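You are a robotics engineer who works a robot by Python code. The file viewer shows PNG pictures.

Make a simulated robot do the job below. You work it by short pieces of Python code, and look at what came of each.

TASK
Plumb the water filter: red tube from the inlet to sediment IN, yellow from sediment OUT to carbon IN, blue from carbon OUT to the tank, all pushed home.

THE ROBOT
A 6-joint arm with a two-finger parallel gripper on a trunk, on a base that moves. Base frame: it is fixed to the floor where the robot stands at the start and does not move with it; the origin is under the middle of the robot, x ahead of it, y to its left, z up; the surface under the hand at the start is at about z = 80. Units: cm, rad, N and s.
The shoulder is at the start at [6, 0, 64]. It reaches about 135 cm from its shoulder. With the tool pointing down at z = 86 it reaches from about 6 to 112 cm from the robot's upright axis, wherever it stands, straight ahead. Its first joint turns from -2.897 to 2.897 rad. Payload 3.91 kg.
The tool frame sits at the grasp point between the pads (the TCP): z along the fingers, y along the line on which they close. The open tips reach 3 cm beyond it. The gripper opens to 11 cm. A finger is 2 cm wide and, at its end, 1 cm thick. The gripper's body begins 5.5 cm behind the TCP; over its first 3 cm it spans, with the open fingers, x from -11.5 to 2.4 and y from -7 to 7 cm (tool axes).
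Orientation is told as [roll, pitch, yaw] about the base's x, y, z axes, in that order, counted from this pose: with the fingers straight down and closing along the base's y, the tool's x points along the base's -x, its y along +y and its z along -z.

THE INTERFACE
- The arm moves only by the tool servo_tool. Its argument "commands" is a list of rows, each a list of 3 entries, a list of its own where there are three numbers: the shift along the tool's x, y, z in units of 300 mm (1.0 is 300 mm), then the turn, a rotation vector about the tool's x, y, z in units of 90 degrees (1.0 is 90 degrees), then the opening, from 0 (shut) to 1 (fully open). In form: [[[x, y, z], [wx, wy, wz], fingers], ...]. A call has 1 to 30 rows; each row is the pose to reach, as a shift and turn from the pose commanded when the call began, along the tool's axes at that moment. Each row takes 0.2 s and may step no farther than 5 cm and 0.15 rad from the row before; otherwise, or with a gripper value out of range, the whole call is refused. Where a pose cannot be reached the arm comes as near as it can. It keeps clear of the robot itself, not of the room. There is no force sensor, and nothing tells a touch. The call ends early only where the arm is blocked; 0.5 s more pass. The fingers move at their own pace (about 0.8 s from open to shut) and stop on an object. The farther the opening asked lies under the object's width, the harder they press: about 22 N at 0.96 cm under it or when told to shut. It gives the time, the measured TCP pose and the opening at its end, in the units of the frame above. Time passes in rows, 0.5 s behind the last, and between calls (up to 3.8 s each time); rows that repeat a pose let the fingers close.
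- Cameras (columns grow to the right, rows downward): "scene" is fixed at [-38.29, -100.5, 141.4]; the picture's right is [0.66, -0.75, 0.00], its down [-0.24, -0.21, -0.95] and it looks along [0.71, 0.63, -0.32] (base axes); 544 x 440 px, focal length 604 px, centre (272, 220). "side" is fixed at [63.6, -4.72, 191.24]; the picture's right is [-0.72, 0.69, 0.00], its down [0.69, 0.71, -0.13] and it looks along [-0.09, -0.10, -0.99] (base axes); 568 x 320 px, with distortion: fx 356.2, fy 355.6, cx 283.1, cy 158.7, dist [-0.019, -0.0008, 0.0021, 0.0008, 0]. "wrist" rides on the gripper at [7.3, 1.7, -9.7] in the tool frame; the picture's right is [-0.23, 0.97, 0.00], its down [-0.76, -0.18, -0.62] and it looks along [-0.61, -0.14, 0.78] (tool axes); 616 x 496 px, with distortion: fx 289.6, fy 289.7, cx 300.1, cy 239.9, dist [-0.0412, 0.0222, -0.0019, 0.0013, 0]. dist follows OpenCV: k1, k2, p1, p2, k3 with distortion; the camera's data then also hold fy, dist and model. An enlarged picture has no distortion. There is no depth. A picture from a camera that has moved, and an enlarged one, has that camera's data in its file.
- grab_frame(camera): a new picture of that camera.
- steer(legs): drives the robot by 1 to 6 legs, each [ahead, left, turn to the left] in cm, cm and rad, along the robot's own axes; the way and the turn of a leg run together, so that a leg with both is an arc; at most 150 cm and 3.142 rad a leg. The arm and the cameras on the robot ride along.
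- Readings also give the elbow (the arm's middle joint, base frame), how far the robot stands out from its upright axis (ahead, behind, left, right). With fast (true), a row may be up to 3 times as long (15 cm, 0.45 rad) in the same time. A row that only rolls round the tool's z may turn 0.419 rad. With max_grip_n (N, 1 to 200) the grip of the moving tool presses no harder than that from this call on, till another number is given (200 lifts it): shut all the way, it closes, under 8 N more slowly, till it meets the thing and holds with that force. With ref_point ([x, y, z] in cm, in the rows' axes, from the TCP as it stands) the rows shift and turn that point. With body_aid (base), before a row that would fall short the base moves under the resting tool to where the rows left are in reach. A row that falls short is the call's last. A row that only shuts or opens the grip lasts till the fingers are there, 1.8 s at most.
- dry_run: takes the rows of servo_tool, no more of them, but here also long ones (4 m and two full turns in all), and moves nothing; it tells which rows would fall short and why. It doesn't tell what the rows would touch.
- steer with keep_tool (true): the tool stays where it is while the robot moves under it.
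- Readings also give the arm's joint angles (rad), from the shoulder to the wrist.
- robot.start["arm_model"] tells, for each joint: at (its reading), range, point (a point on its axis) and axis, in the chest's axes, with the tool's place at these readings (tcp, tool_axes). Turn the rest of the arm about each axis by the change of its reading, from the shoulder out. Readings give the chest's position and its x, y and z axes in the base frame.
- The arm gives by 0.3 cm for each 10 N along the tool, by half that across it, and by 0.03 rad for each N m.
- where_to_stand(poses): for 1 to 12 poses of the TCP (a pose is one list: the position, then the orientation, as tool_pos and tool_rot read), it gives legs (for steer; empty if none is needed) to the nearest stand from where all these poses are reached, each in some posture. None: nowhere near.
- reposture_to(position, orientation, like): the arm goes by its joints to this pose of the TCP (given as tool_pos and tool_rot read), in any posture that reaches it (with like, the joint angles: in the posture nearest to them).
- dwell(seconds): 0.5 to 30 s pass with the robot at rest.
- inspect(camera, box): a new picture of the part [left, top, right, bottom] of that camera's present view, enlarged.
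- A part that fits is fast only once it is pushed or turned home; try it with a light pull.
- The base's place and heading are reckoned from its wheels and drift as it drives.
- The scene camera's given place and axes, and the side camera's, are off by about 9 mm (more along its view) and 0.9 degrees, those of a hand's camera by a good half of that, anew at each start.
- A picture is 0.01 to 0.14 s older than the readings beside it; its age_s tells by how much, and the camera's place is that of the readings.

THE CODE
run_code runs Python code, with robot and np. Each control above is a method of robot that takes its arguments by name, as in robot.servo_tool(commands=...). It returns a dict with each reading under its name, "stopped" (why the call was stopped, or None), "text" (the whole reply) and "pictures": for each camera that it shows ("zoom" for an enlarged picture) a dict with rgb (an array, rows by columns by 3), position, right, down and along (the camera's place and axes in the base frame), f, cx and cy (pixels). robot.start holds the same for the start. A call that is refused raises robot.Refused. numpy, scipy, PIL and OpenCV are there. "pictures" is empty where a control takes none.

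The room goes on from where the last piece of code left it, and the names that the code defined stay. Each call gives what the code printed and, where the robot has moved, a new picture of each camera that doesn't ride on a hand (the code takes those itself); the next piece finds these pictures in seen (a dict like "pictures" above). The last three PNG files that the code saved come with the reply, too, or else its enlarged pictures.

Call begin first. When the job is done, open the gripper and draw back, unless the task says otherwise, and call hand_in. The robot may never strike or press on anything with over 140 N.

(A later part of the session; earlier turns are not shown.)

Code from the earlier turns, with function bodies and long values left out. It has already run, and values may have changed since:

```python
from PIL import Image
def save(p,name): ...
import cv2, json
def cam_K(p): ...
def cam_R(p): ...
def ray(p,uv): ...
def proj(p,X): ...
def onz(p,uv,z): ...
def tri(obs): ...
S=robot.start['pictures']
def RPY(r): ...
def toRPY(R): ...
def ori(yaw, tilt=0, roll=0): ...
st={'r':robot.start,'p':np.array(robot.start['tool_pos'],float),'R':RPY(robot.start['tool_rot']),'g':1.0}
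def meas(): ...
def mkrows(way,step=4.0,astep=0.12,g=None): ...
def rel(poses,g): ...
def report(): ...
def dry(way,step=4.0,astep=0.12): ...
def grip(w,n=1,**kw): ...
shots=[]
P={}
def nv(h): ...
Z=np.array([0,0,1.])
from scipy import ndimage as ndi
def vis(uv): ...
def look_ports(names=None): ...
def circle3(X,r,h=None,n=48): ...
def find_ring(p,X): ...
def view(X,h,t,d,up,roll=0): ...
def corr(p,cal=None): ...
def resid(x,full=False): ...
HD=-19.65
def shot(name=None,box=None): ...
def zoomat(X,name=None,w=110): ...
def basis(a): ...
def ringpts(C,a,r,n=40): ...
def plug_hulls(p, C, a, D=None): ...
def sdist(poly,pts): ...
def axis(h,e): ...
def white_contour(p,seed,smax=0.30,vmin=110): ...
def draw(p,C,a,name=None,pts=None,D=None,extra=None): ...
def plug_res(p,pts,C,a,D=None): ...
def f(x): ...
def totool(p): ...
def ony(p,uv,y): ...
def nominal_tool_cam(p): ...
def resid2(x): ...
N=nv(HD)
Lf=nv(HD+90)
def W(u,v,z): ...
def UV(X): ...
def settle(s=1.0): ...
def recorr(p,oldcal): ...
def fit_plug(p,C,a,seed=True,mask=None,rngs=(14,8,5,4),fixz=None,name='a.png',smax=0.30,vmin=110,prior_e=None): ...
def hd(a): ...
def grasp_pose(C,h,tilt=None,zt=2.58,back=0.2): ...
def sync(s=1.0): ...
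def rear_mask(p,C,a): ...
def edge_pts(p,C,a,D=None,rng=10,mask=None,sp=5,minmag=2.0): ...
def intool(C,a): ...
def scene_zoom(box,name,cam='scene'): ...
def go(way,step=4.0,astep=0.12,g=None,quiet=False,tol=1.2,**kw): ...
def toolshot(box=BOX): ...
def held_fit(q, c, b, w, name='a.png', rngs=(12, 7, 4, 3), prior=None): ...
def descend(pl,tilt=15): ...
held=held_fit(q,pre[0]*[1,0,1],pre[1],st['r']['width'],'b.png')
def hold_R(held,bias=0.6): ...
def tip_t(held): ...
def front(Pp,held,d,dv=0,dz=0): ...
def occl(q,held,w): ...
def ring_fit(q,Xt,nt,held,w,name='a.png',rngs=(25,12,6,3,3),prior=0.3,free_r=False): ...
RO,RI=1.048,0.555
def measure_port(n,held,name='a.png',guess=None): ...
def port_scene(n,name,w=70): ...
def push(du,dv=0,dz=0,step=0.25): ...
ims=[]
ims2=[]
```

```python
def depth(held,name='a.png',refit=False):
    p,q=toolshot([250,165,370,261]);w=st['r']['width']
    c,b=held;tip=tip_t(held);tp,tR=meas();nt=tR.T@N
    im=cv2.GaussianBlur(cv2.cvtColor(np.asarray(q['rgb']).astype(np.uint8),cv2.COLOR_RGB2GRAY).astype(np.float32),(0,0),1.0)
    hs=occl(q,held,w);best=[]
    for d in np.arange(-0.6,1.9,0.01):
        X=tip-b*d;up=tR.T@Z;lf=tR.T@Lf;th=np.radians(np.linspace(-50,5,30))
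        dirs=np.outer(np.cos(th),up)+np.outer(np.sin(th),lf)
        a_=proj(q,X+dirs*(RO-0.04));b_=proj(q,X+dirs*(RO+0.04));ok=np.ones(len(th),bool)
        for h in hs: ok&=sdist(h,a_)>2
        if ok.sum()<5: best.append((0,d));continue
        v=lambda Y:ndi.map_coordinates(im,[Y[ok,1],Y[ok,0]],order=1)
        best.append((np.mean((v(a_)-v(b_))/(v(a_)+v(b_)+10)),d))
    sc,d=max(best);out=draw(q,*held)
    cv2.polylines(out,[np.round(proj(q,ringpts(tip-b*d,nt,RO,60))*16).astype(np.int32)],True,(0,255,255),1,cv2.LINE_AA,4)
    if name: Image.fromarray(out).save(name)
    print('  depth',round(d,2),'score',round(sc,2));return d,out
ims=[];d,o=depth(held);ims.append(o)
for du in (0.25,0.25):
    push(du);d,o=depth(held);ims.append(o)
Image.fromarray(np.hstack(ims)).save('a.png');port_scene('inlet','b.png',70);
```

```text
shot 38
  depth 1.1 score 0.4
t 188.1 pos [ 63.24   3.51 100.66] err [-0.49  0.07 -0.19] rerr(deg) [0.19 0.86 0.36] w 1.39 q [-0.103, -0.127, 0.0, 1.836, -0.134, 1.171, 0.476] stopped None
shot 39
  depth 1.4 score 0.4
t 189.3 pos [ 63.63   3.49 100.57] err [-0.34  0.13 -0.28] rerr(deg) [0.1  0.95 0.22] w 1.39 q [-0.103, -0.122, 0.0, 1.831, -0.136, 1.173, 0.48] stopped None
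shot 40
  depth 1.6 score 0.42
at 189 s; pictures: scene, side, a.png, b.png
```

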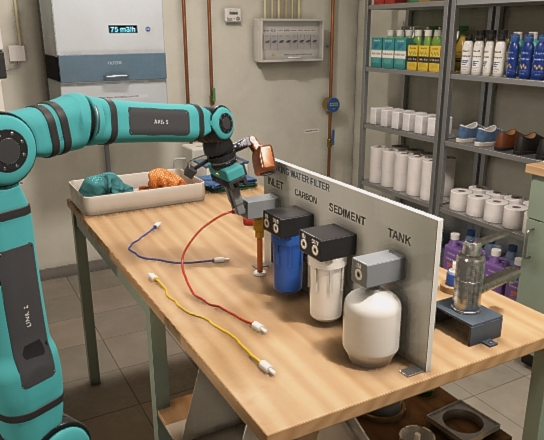

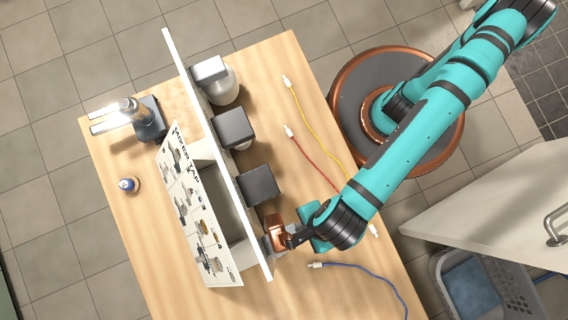

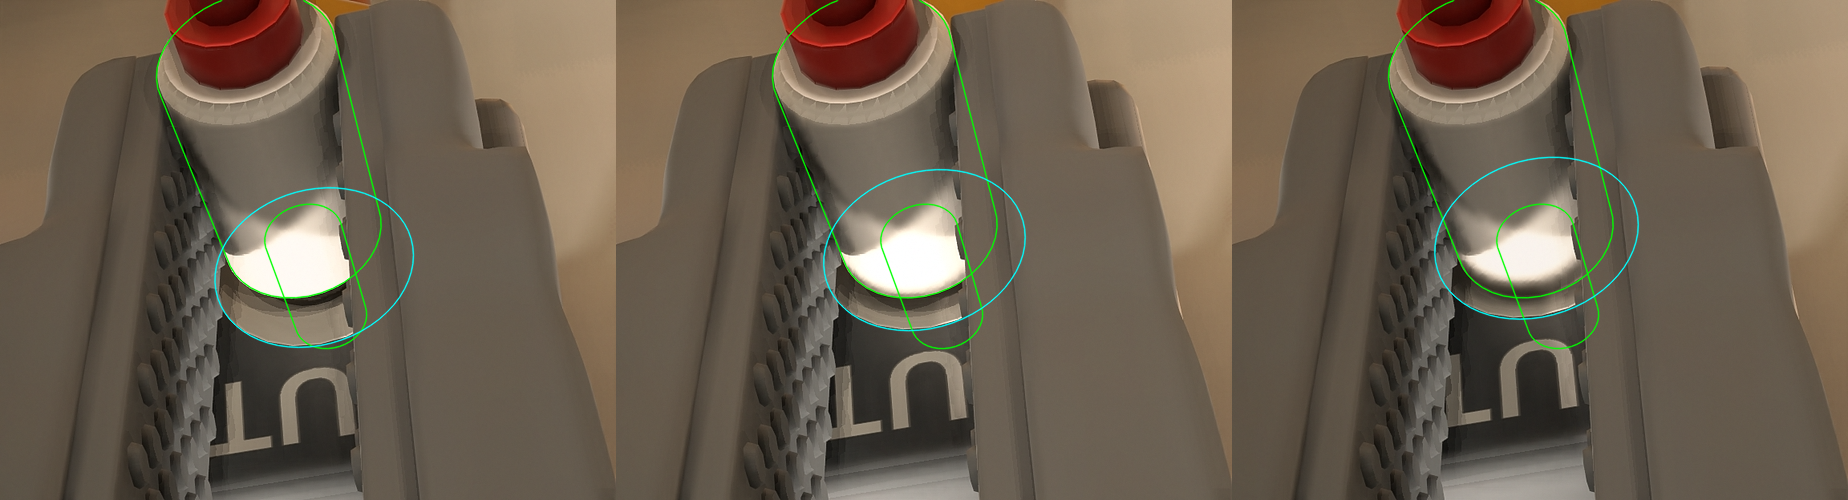

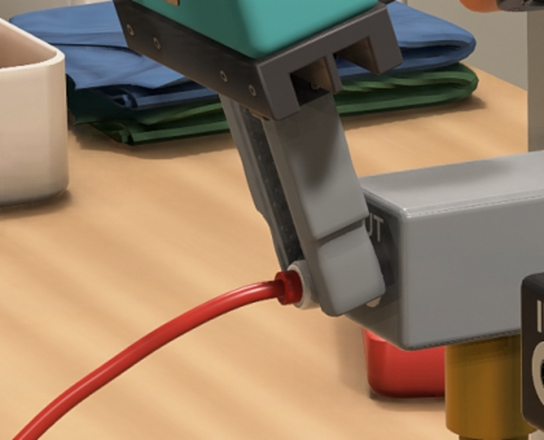

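```python
ims=[]
for du in (0.25,-0.74,-0.6,0.6):
    push(du);d,o=depth(held);ims.append(o[100:,100:500])
Image.fromarray(np.hstack(ims)).save('a.png')
```

```text
t 190.4 pos [ 63.64   3.48 100.58] err [-0.56  0.2  -0.27] rerr(deg) [0.21 1.09 0.23] w 1.39 q [-0.101, -0.12, 0.0, 1.829, -0.131, 1.175, 0.475] stopped None
shot 41
  depth 1.61 score 0.41
t 191.9 pos [ 63.59   3.49 100.53] err [ 0.08 -0.03 -0.32] rerr(deg) [0.06 0.18 0.34] w 1.39 q [-0.106, -0.131, 0.0, 1.84, -0.141, 1.157, 0.482] stopped None
shot 42
  depth 1.58 score 0.42
t 193.8 pos [ 62.91   3.69 100.7 ] err [-0.03 -0.04 -0.15] rerr(deg) [0.04 0.12 0.4 ] w 1.39 q [-0.112, -0.141, 0.0, 1.85, -0.143, 1.159, 0.489] stopped None
shot 43
  depth 0.85 score 0.41
t 195.3 pos [ 63.03   3.66 100.69] err [-0.48  0.14 -0.16] rerr(deg) [0.16 0.93 0.35] w 1.39 q [-0.108, -0.131, 0.0, 1.84, -0.136, 1.171, 0.482] stopped None
shot 44
  depth 1.07 score 0.4
at 195 s; pictures: scene, side, a.png
```

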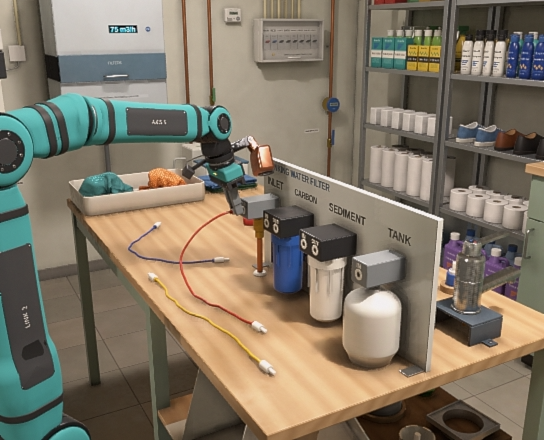

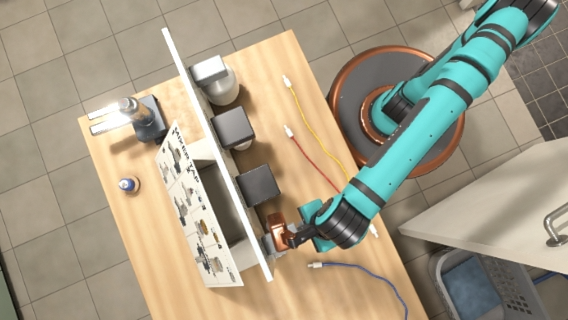

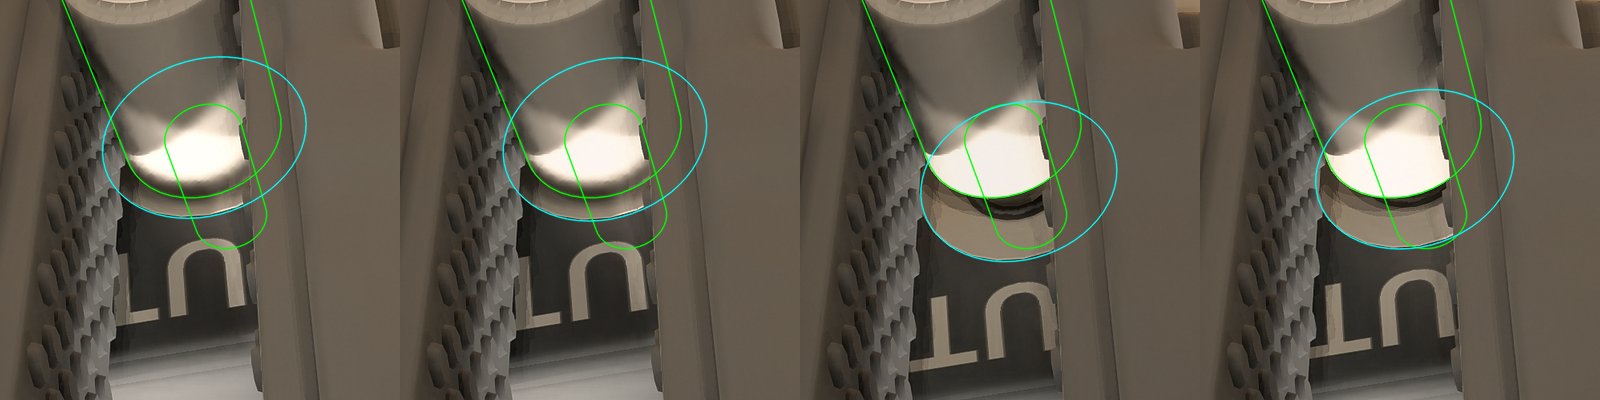

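```python
ims=[]
for du in (0.5,0.3,-0.65,-0.13,-0.12):
    push(du,step=0.15);d,o=depth(held);ims.append(o[100:,100:500])
Image.fromarray(np.hstack(ims)).save('a.png')
```

```text
t 197.2 pos [ 63.55   3.49 100.62] err [-0.43  0.13 -0.23] rerr(deg) [0.09 1.08 0.26] w 1.39 q [-0.103, -0.122, 0.0, 1.831, -0.136, 1.173, 0.478] stopped None
shot 45
  depth 1.6 score 0.42
t 198.6 pos [ 63.63   3.51 100.69] err [-0.63  0.25 -0.16] rerr(deg) [0.17 1.29 0.14] w 1.39 q [-0.101, -0.119, 0.0, 1.827, -0.133, 1.178, 0.475] stopped None
shot 46
  depth 1.65 score 0.42
t 200.4 pos [ 63.59   3.5  100.65] err [-0.06  0.03 -0.2 ] rerr(deg) [0.12 0.34 0.28] w 1.39 q [-0.103, -0.127, 0.0, 1.836, -0.136, 1.161, 0.478] stopped None
shot 47
  depth 1.64 score 0.43
t 201.5 pos [ 63.6    3.43 100.63] err [ 0.07 -0.09 -0.22] rerr(deg) [ 0.11 -0.02  0.49] w 1.39 q [-0.105, -0.133, 0.0, 1.841, -0.14, 1.152, 0.48] stopped None
shot 48
  depth 1.61 score 0.43
t 202.6 pos [ 63.55   3.45 100.62] err [ 0.14 -0.11 -0.23] rerr(deg) [ 0.05 -0.18  0.49] w 1.39 q [-0.106, -0.134, 0.0, 1.843, -0.143, 1.15, 0.482] stopped None
shot 49
  depth 1.57 score 0.42
at 203 s; pictures: scene, side, a.png
```

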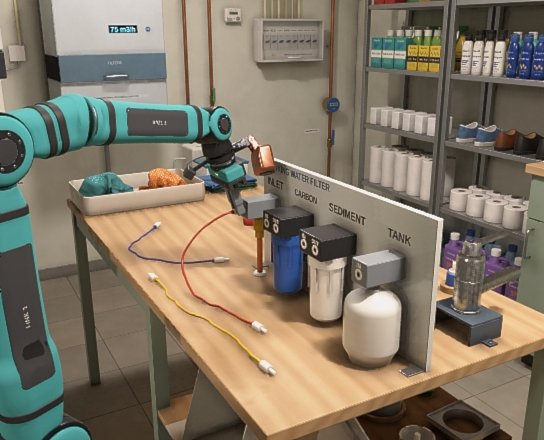

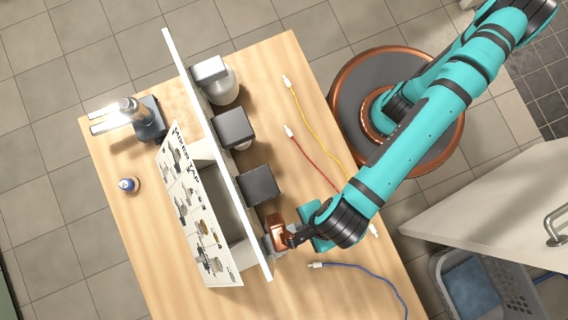

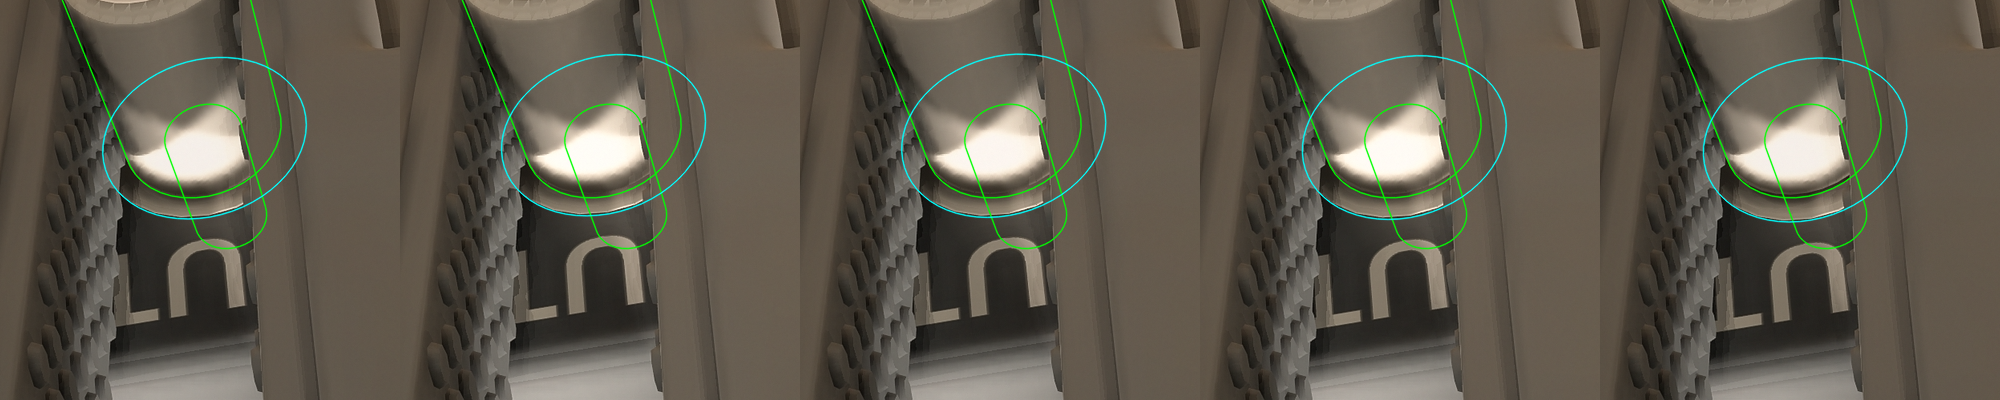

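```python
push(0.7,step=0.15);depth(held,None);push(-0.42,step=0.15);depth(held,None)
def release(w=2.6):
    grip(w,2)
    go((st['p']-st['R'][:,2]*3-N*0.5,st['R']),step=1,quiet=True)
    go((st['p']+Z*2-N*3,st['R']),step=2,quiet=True);sync(0.7)
release()
zoomat(P['inlet']-N*1.3,'a.png',120);port_scene('inlet','b.png',70);
```

```text
t 204.5 pos [ 63.64   3.47 100.69] err [-0.43  0.15 -0.16] rerr(deg) [0.18 1.17 0.27] w 1.39 q [-0.103, -0.12, 0.0, 1.829, -0.134, 1.175, 0.478] stopped None
shot 50
  depth 1.66 score 0.43
t 206.0 pos [ 63.6    3.46 100.65] err [-0.08 -0.   -0.2 ] rerr(deg) [0.15 0.27 0.47] w 1.39 q [-0.103, -0.129, 0.0, 1.838, -0.138, 1.159, 0.478] stopped None
shot 51
  depth 1.64 score 0.43
t 206.8 pos [ 63.55   3.43 100.65] err [-0.13 -0.03 -0.2 ] rerr(deg) [0.07 0.36 0.32] w 2.59 q [-0.103, -0.131, 0.0, 1.84, -0.138, 1.159, 0.478] stopped None
shot 52
at 210 s; pictures: scene, side, a.png, b.png
```

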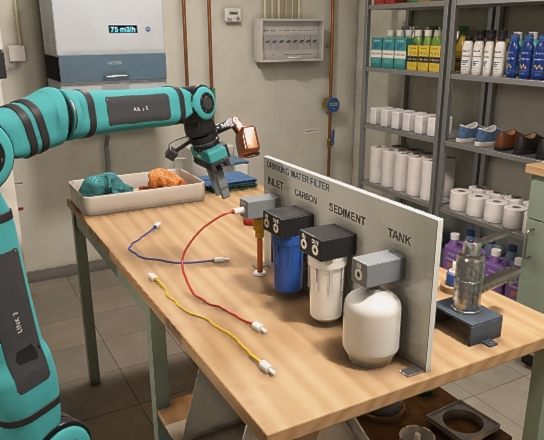

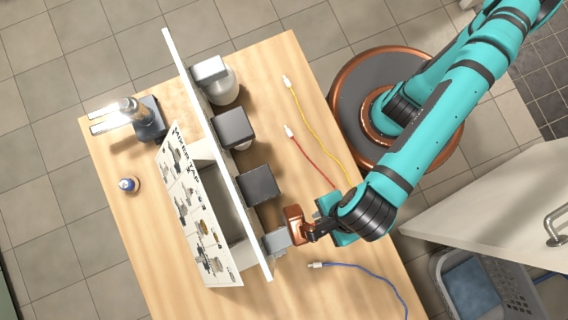

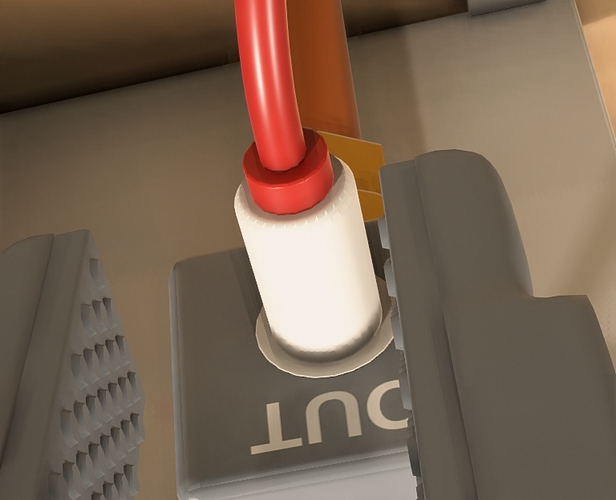

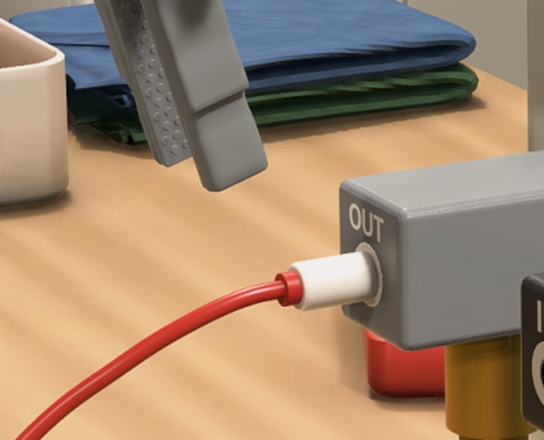

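```python
c=onz(seen['side'],(290,135),80.6);print(UV(c))
gp,gR=grasp_pose(c,-104)
go([(W(47,22,110),ori(HD,15)),(W(47,0,108),ori(-70,15)),(gp+Z*17,gR)],g=3.6/11);sync(0.7)
p=shot('b.png')
scene_zoom([170,150,400,400],'c.png')
```

```text
[50.22 -2.65 80.6 ]
t 213.4 pos [ 46.61 -18.4  100.01] err [-0.    0.14 -0.08] rerr(deg) [-0.07 -0.21 -0.1 ] w 3.59 q [0.307, -0.267, 0.0, 1.965, -0.262, 1.428, 1.548] stopped None
shot 53
at 214 s; pictures: scene, side, b.png, c.png
```

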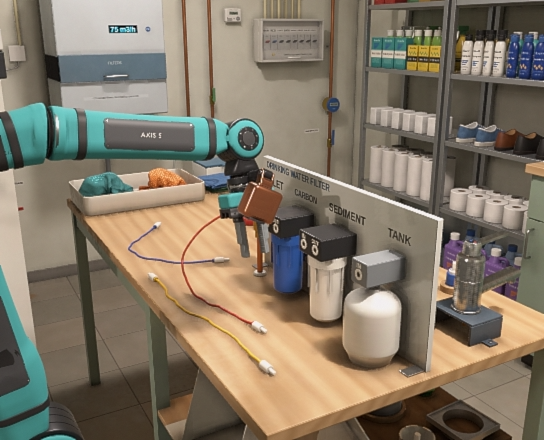

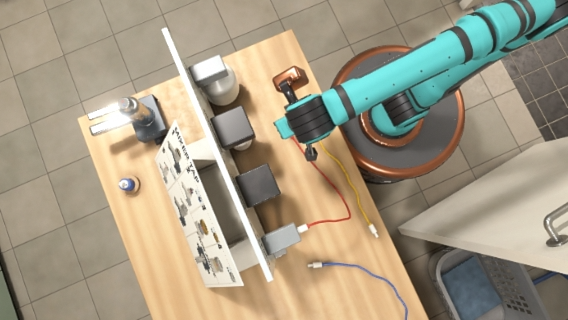

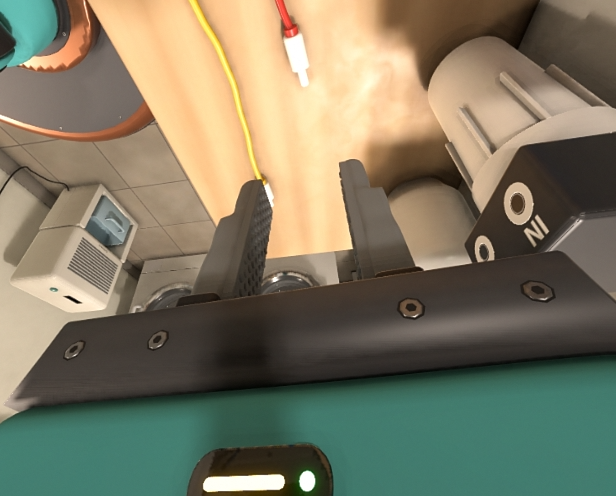

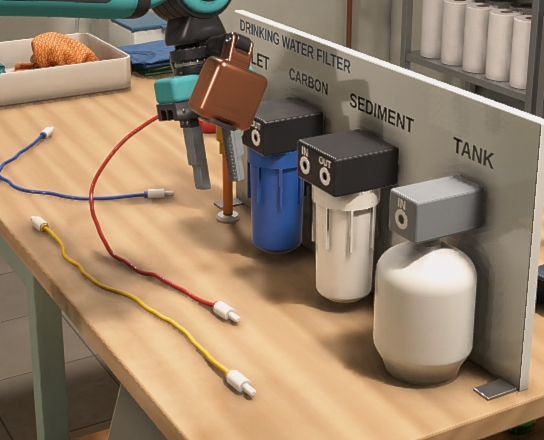

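```python
def hover(c,h,hh=5):
    gp,gR=grasp_pose(c,h);go((gp+Z*hh,gR),step=3,quiet=True);sync(0.7)
    p=zoomat(c,None,130);return fit_plug(p,c,nv(h))
c=onz(shots[-1],(296,53),80.65);h=hd(onz(shots[-1],(304,82),80.65)-c);print(UV(c),h)
pl=hover(c,h);Image.open('a.png').save('b.png')
pre=descend(pl)
```

```text
[50.33 -2.53 80.65] -100.78001226840776
shot 54
plug [ 46.66 -19.42  80.52] uv [50.48 -2.6  80.52] head/elev [-101.48   -1.11] res 0.02 134
shot 55
plug [ 46.8  -19.34  80.63] uv [50.57 -2.48 80.63] head/elev [-101.67   -1.63] res 0.04 139
in tool [-0.25 -0.21  2.68] axis [-0.96 -0.    0.28] tilt 16.47 side -0.29
shot 56
held [-0.34 -0.29  2.74] tilt 16.39 side -0.27 tip [-3.12 -0.31  3.56] res 0.04 251
at 219 s; pictures: scene, side, b.png, a.png
```

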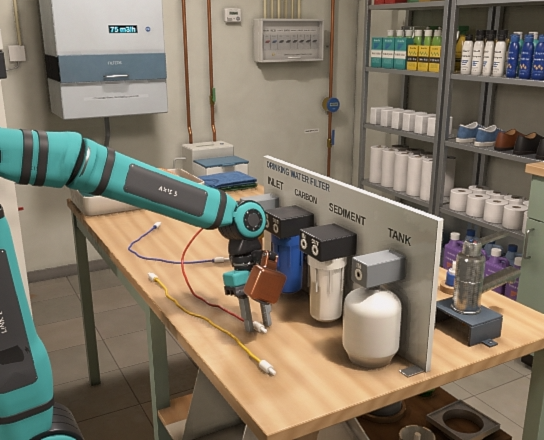

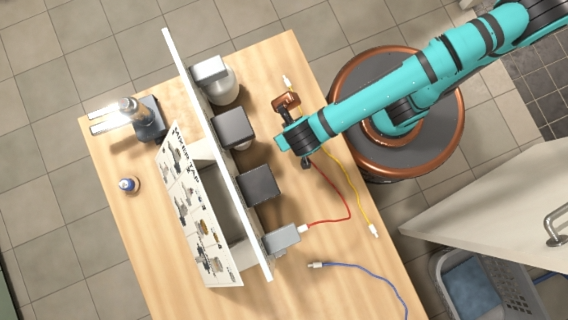

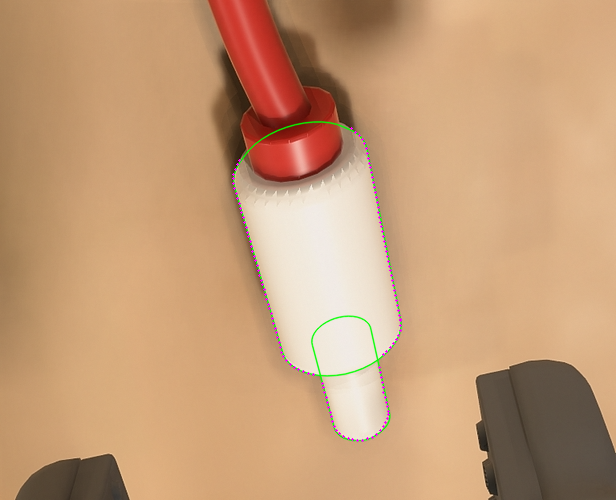

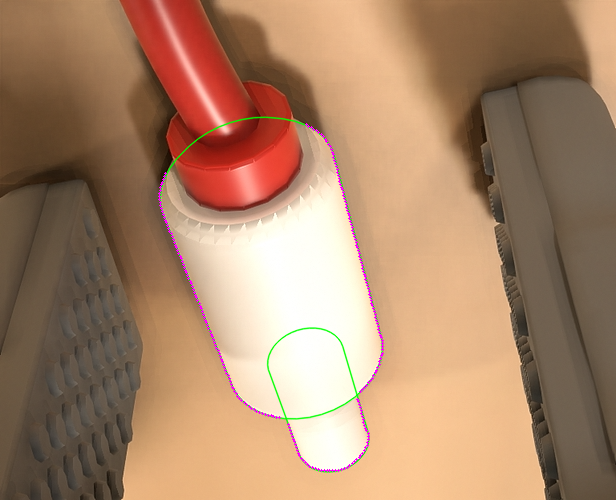

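```python
def trim_close(pre,tgt=(-0.17,0,2.62)):
    for it in range(2):
        e=pre[0]-np.array(tgt)
        if abs(e[0])<0.08 and abs(e[1])<0.08 and abs(e[2])<0.05: break
        d=st['R']@e; d[2]=max(d[2],-0.2 if it==0 else -0.08)
        go((st['p']+d,st['R']),quiet=True);settle(0.5)
        p,q=toolshot();pre=held_fit(q,pre[0]-st['R'].T@d,pre[1],st['r']['width'],'a.png',rngs=(20,10,5,3))
    grip(0,2)
    go((st['p']+Z*4,st['R']),step=1.5,quiet=True);settle(0.5)
    p,q=toolshot();b=pre[1]*[1,0,1];b/=np.linalg.norm(b)
    return held_fit(q,pre[0]*[1,0,1],b,st['r']['width'],'b.png',prior=1)
held=trim_close(pre)
```

```text
shot 57
held [-0.14  0.06  2.66] tilt 16.34 side -0.28 tip [-2.93  0.04  3.48] res 0.06 258
t 221.6 pos [ 46.81 -18.69  83.23] err [-0.06 -0.09  0.15] rerr(deg) [ 0.11 -0.31  0.07] w 1.4 q [0.314, -0.202, 0.0, 2.227, -0.286, 1.103, 1.581] stopped None
shot 58
held [-0.1  -0.02  2.65] tilt 16.06 side 0.41 tip [-2.9  -0.    3.45] res 0.06 57
at 224 s; pictures: scene, side, a.png, b.png
```

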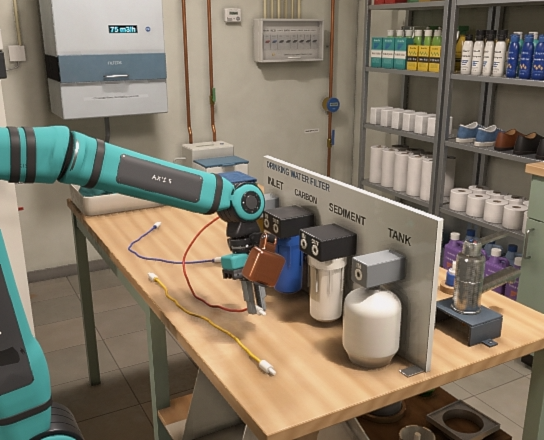

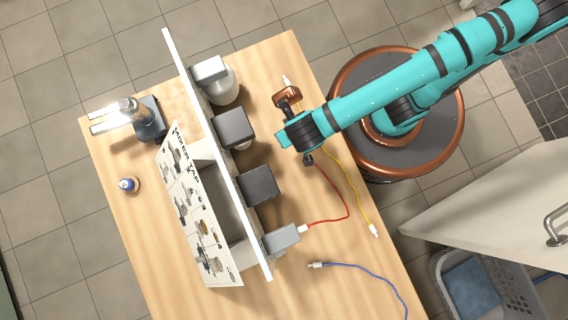

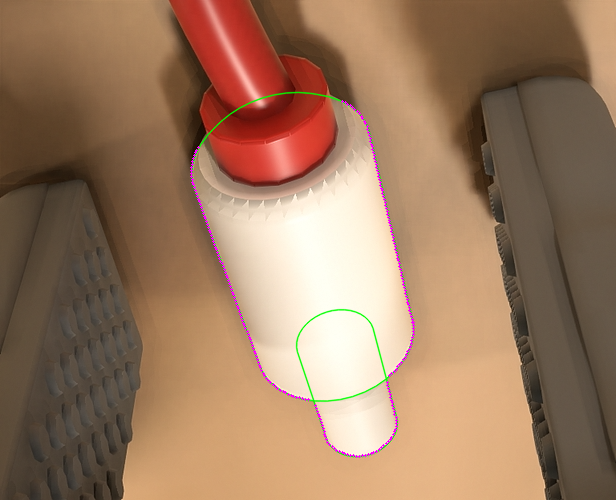

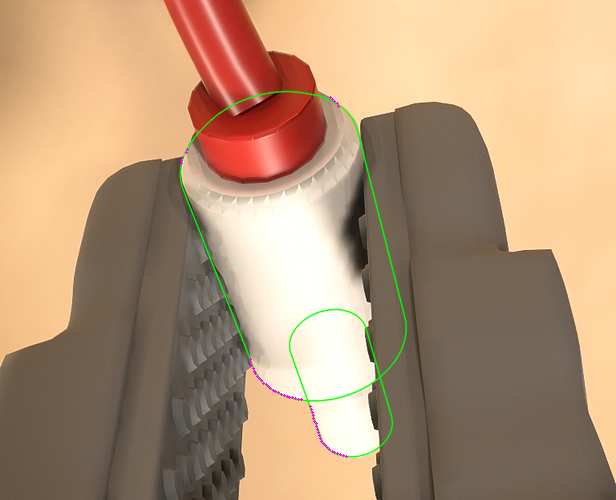

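```python
def align(n,held):
    p,q=toolshot();held=held_fit(q,*held,st['r']['width'],'c.png',rngs=(7,4,3),prior=1)
    go(front(P[n],held,2.0,dv=1.15),step=1.5,quiet=True);settle(1)
    Xw,e=measure_port(n,held);i1=np.array(Image.open('a.png'))
    assert abs(e[0]-2)<0.6 and abs(e[1]+1.15)<0.6 and abs(e[2])<0.6
    go((st['p']+W(e[0]-0.4,e[1],e[2]),st['R']),step=0.6,quiet=True);settle(1)
    Xw,e=measure_port(n,held,guess=meas()[0]+meas()[1]@tip_t(held)+N*0.4);i2=np.array(Image.open('a.png'))
    Image.fromarray(np.hstack([i1,i2])).save('a.png');port_scene(n,'b.png',80)
    return held,e
fp,fR=front(P['sIN'],held,2.0,dv=1.15)
go([(W(49,-3,94),ori(-95,15)),(W(48,-3,101),ori(-70,15)),(W(49,-3,101.5),ori(HD,15.5)),(fp,fR)],step=2,astep=0.08);sync(0.7)
held,e=align('sIN',held)
```

```text
t 229.3 pos [ 50.73 -21.22 100.75] err [-0.06  0.16  0.07] rerr(deg) [-0.   -0.01 -0.4 ] w 1.4 q [0.456, -0.265, 0.0, 1.955, 0.031, 1.183, -0.115] stopped None
shot 59
held [-0.11 -0.02  2.65] tilt 15.94 side -0.05 tip [-2.9  -0.03  3.45] res 0.08 58
shot 60
ring [-4.93 -1.12  3.91] n [30, 75] res 0.03 
  port uv [60.84 -4.09 98.18]  port-tip (u,v,z) [ 2.08 -1.08  0.1 ]
shot 61
ring [-3.28 -0.08  3.46] n [34, 26] res 0.02 
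  port uv [60.72 -4.15 98.29]  port-tip (u,v,z) [ 0.37 -0.05  0.09]
at 234 s; pictures: scene, side, c.png, a.png, b.png
```

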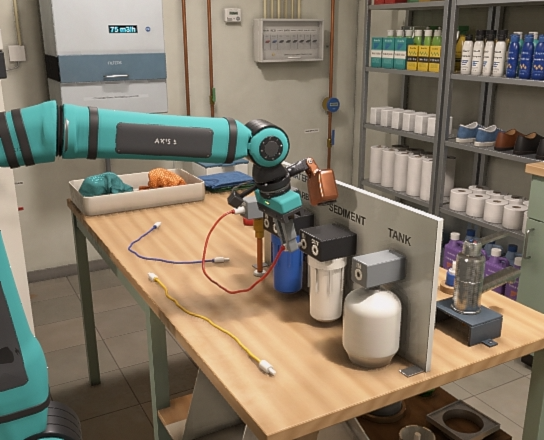

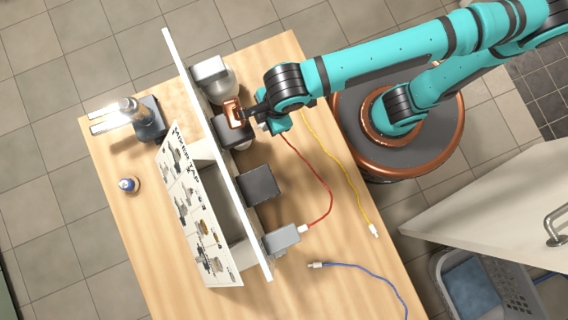

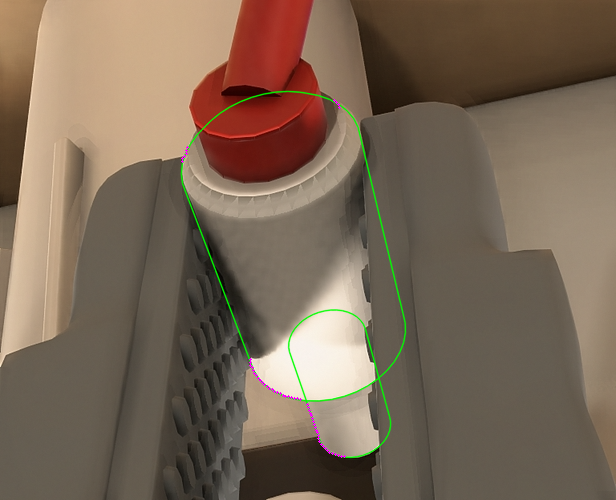

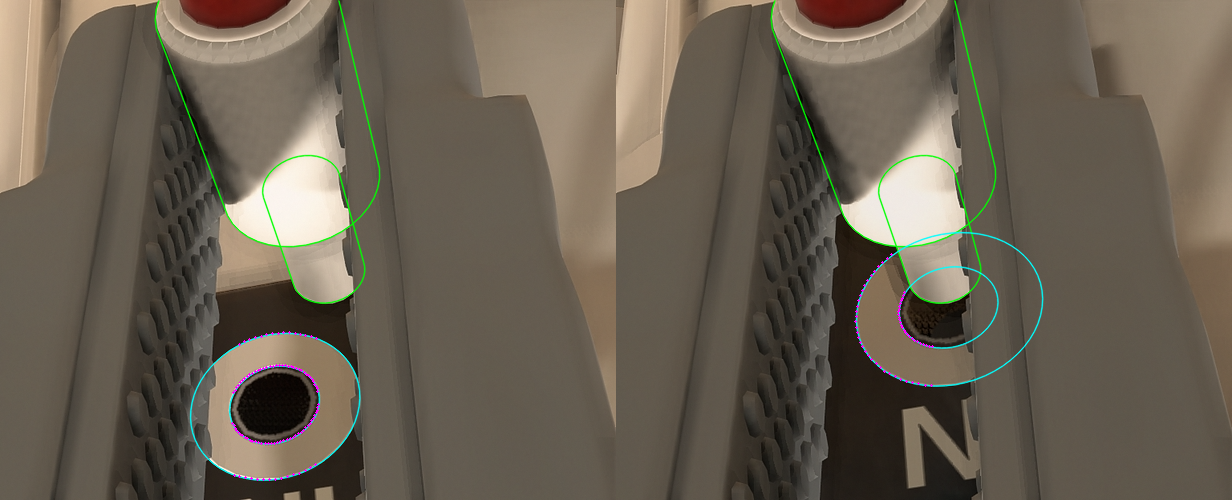

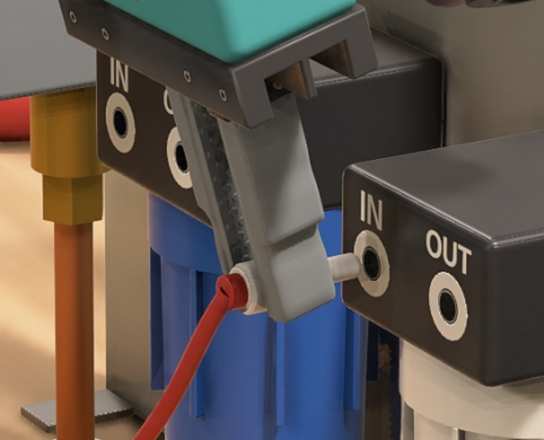

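```python
def insert(n,held,e):
    ims=[];log=[]
    def stp(du,dv=0,dz=0):
        go((st['p']+W(du,dv,dz),st['R']),step=0.2,quiet=True);settle(0.7)
        st['cmd']+=du;d,o=depth(held,None);ims.append(o[100:,120:420]);log.append((round(st['cmd'],2),round(d,2)));return d
    go((st['p']+W(0,e[1]*0.8,e[2]*0.7),st['R']),quiet=True)
    st['cmd']=-e[0]
    d=stp(e[0]+0.6)
    if d<0.35:
        print('not entering',log);Image.fromarray(np.hstack(ims)).save('a.png');return False
    d=stp(1.0);d=stp(0.4);d=stp(0.3)
    if d<1.48:
        print('not home',log);Image.fromarray(np.hstack(ims)).save('a.png');return False
    d=stp(-0.62);d=stp(-0.25);ok=d>1.45
    d=stp(0.75);d=stp(-0.45)
    print('cmd/depth',log);Image.fromarray(np.hstack(ims[:6])).save('a.png');port_scene(n,'b.png',70);return ok and d>1.48
ok=insert('sIN',held,e);print(ok)
```

```text
shot 62
  depth 0.37 score 0.53
shot 63
  depth 1.14 score 0.53
shot 64
  depth 1.61 score 0.58
shot 65
  depth 1.62 score 0.58
shot 66
  depth 1.6 score 0.58
shot 67
  depth 1.57 score 0.58
shot 68
  depth 1.62 score 0.58
shot 69
  depth 1.6 score 0.59
cmd/depth [(np.float64(0.6), np.float64(0.37)), (np.float64(1.6), np.float64(1.14)), (np.float64(2.0), np.float64(1.61)), (np.float64(2.3), np.float64(1.62)), (np.float64(1.68), np.float64(1.6)), (np.float64(1.43), np.float64(1.57)), (np.float64(2.18), np.float64(1.62)), (np.float64(1.73), np.float64(1.6))]
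True
at 248 s; pictures: scene, side, a.png, b.png
```

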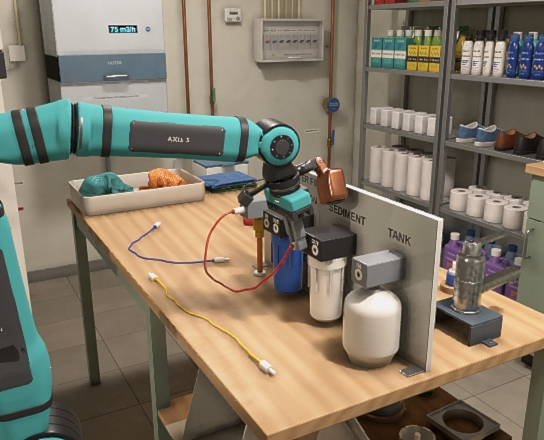

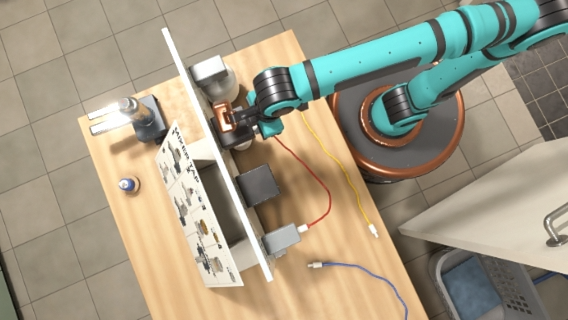

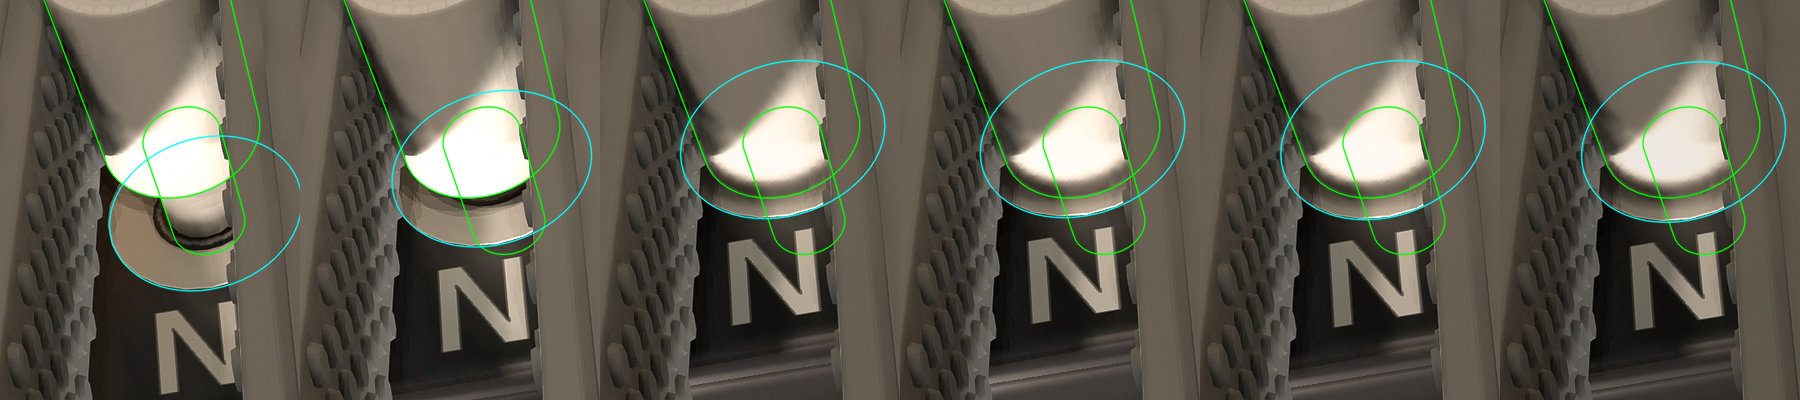

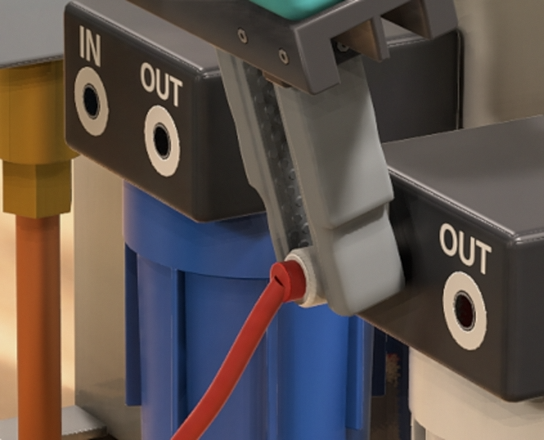

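```python
release()
zoomat(P['sIN']-N*1.3,'c.png',120)
c=W(39.29,34.84,80.65);gp,gR=grasp_pose(c,72)
go([(W(48,0,112),ori(HD,15)),(W(41,30,112),ori(50,15)),(gp+Z*20,gR)],g=3.6/11)
pl=hover(c,72);shot('b.png')
```

```text
t 248.3 pos [ 54.01 -23.53 100.64] err [ 0.03  0.16 -0.21] rerr(deg) [-0.31 -0.03  0.21] w 2.56 q [0.471, -0.197, 0.0, 1.895, 0.033, 1.173, -0.14] stopped None
shot 70
t 255.7 pos [ 48.27  19.04 103.19] err [-0.18  0.27  0.05] rerr(deg) [-0.08 -0.09  0.16] w 3.57 q [-0.333, -0.283, 0.0, 1.922, 0.213, 1.346, -0.958] stopped None
shot 71
plug [48.87 19.44 80.48] uv [39.48 34.74 80.48] head/elev [75.79 -1.33] res 0.03 135
shot 72
at 258 s; pictures: scene, side, c.png, a.png, b.png
```

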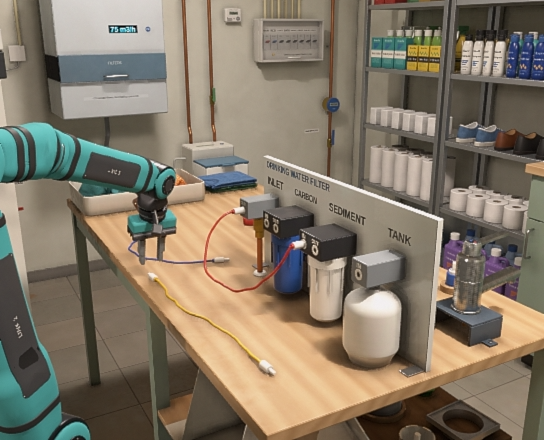

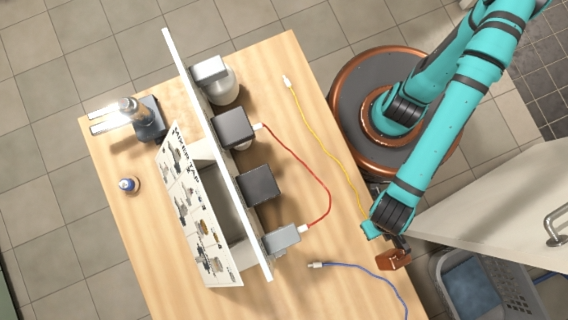

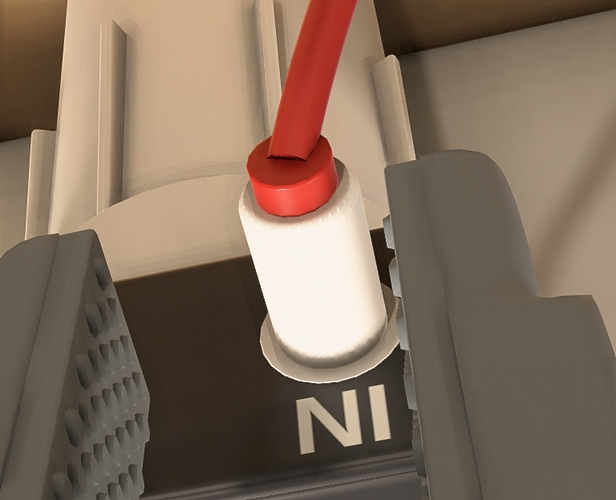

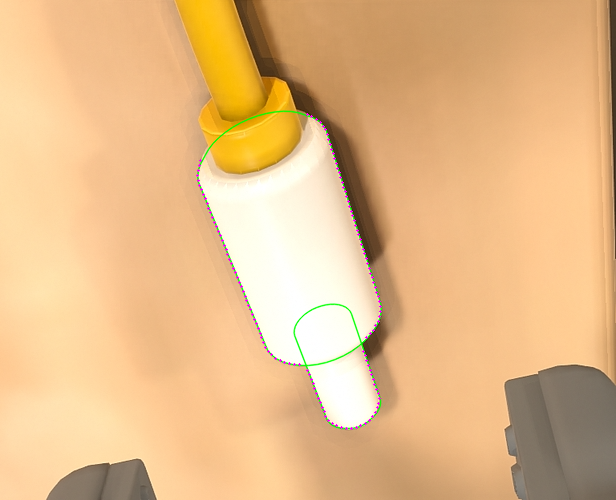

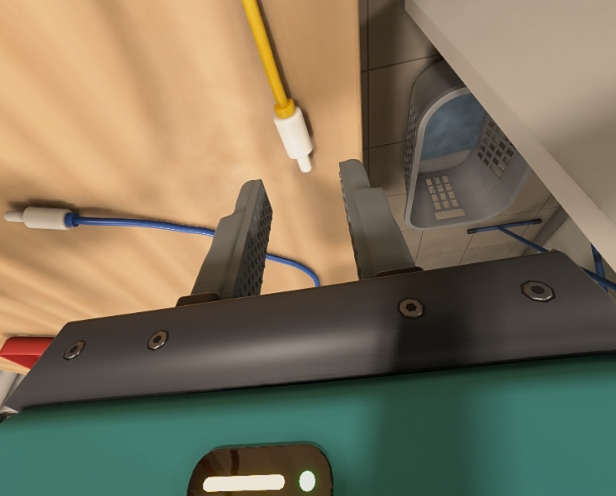

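```python
pre=descend(pl);held=trim_close(pre)
```

```text
shot 73
plug [48.95 19.56 80.64] uv [39.52 34.88 80.64] head/elev [75.73 -1.61] res 0.02 140
in tool [-0.33 -0.14  2.75] axis [-0.96 -0.    0.29] tilt 16.62 side -0.23
shot 74
held [-0.29 -0.12  2.74] tilt 16.69 side -0.29 tip [-3.07 -0.14  3.58] res 0.49 251
shot 75
held [-0.21  0.    2.67] tilt 16.75 side -0.27 tip [-3.   -0.01  3.51] res 0.05 253
shot 76
held [-0.18  0.01  2.65] tilt 16.74 side -0.25 tip [-2.96 -0.01  3.49] res 0.27 254
t 263.9 pos [48.63 18.86 83.24] err [-0.11  0.1   0.16] rerr(deg) [-0.35  0.03  0.1 ] w 1.39 q [-0.319, -0.208, 0.0, 2.232, 0.26, 0.993, -1.134] stopped None
shot 77
held [-0.22 -0.03  2.8 ] tilt 15.04 side 0.64 tip [-3.03 -0.    3.55] res 0.13 53
at 265 s; pictures: scene, side, a.png, b.png
```

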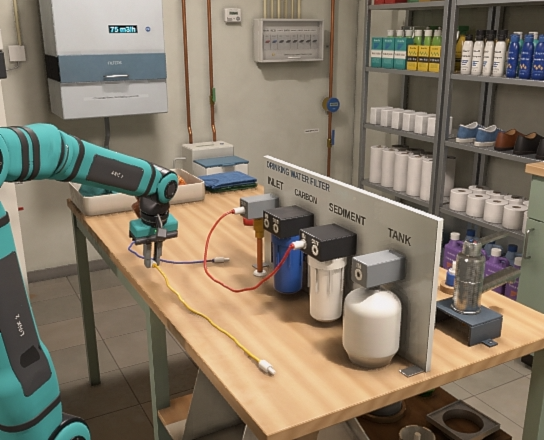

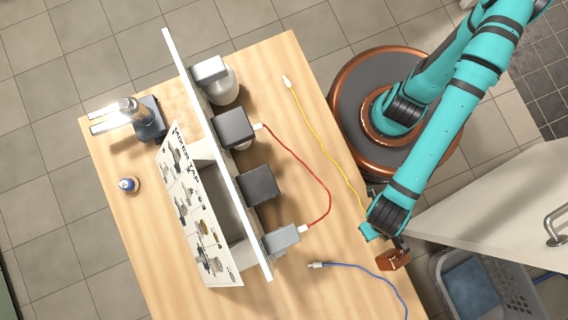

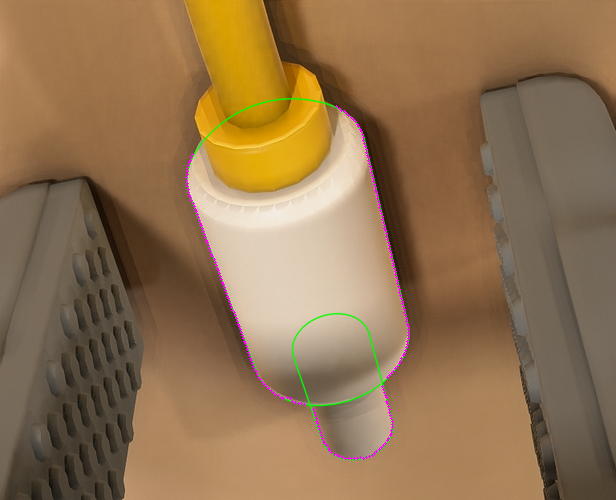

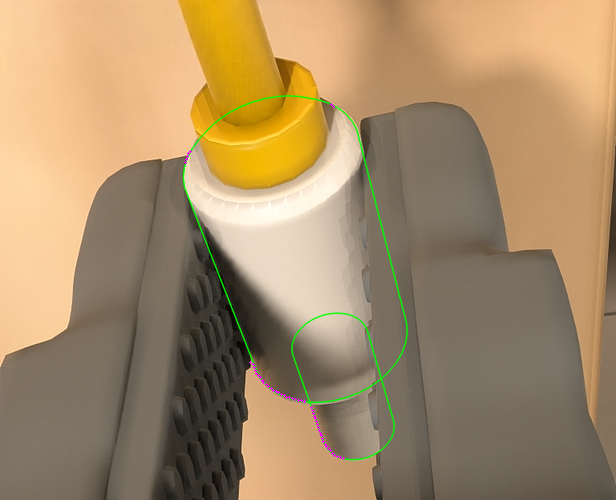

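```python
p,q=toolshot();held=held_fit(q,np.array([-0.18,0,2.65]),np.array([-np.cos(np.radians(16.5)),0,np.sin(np.radians(16.5))]),st['r']['width'],None,prior=4)
def align(n,held):
    p,q=toolshot();held=held_fit(q,*held,st['r']['width'],'c.png',rngs=(7,4,3),prior=4)
    go(front(P[n],held,2.0,dv=1.15),step=1.5,quiet=True);settle(1)
    Xw,e=measure_port(n,held);i1=np.array(Image.open('a.png'))
    assert abs(e[0]-2)<0.6 and abs(e[1]+1.15)<0.6 and abs(e[2])<0.6
    go((st['p']+W(e[0]-0.4,e[1],e[2]),st['R']),step=0.6,quiet=True);settle(1)
    Xw,e=measure_port(n,held,guess=meas()[0]+meas()[1]@tip_t(held)+N*0.4);i2=np.array(Image.open('a.png'))
    Image.fromarray(np.hstack([i1,i2])).save('a.png');port_scene(n,'b.png',80)
    return held,e
fp,fR=front(P['cIN'],held,2.0,dv=1.15)
go([(W(40,29,96),ori(70,15)),(W(42,20,104),ori(40,15)),(W(48,14,104),ori(-10,15.5)),(fp,fR)],step=2,astep=0.08);sync(0.7)
held,e=align('cIN',held)
```

```text
shot 78
held [-0.15 -0.01  2.67] tilt 15.79 side 0.28 tip [-2.94  0.01  3.46] res 0.41 54
t 271.6 pos [ 56.32  -5.81 100.98] err [0.04 0.08 0.28] rerr(deg) [-0.39 -0.28  0.27] w 1.39 q [0.086, -0.243, 0.0, 1.93, -0.08, 1.19, 0.274] stopped None
shot 79
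held [-0.16 -0.02  2.66] tilt 15.83 side 0.47 tip [-2.95  0.    3.45] res 0.02 53
shot 80
ring [-4.93 -0.96  3.88] n [31, 67] res 0.02 
  port uv [60.9  12.21 98.13]  port-tip (u,v,z) [ 2.02 -0.98  0.11]
shot 81
ring [-3.43 -0.06  3.4 ] n [33, 26] res 0.01 
  port uv [60.81 12.34 98.13]  port-tip (u,v,z) [ 0.44 -0.07  0.18]
at 277 s; pictures: scene, side, c.png, a.png, b.png
```

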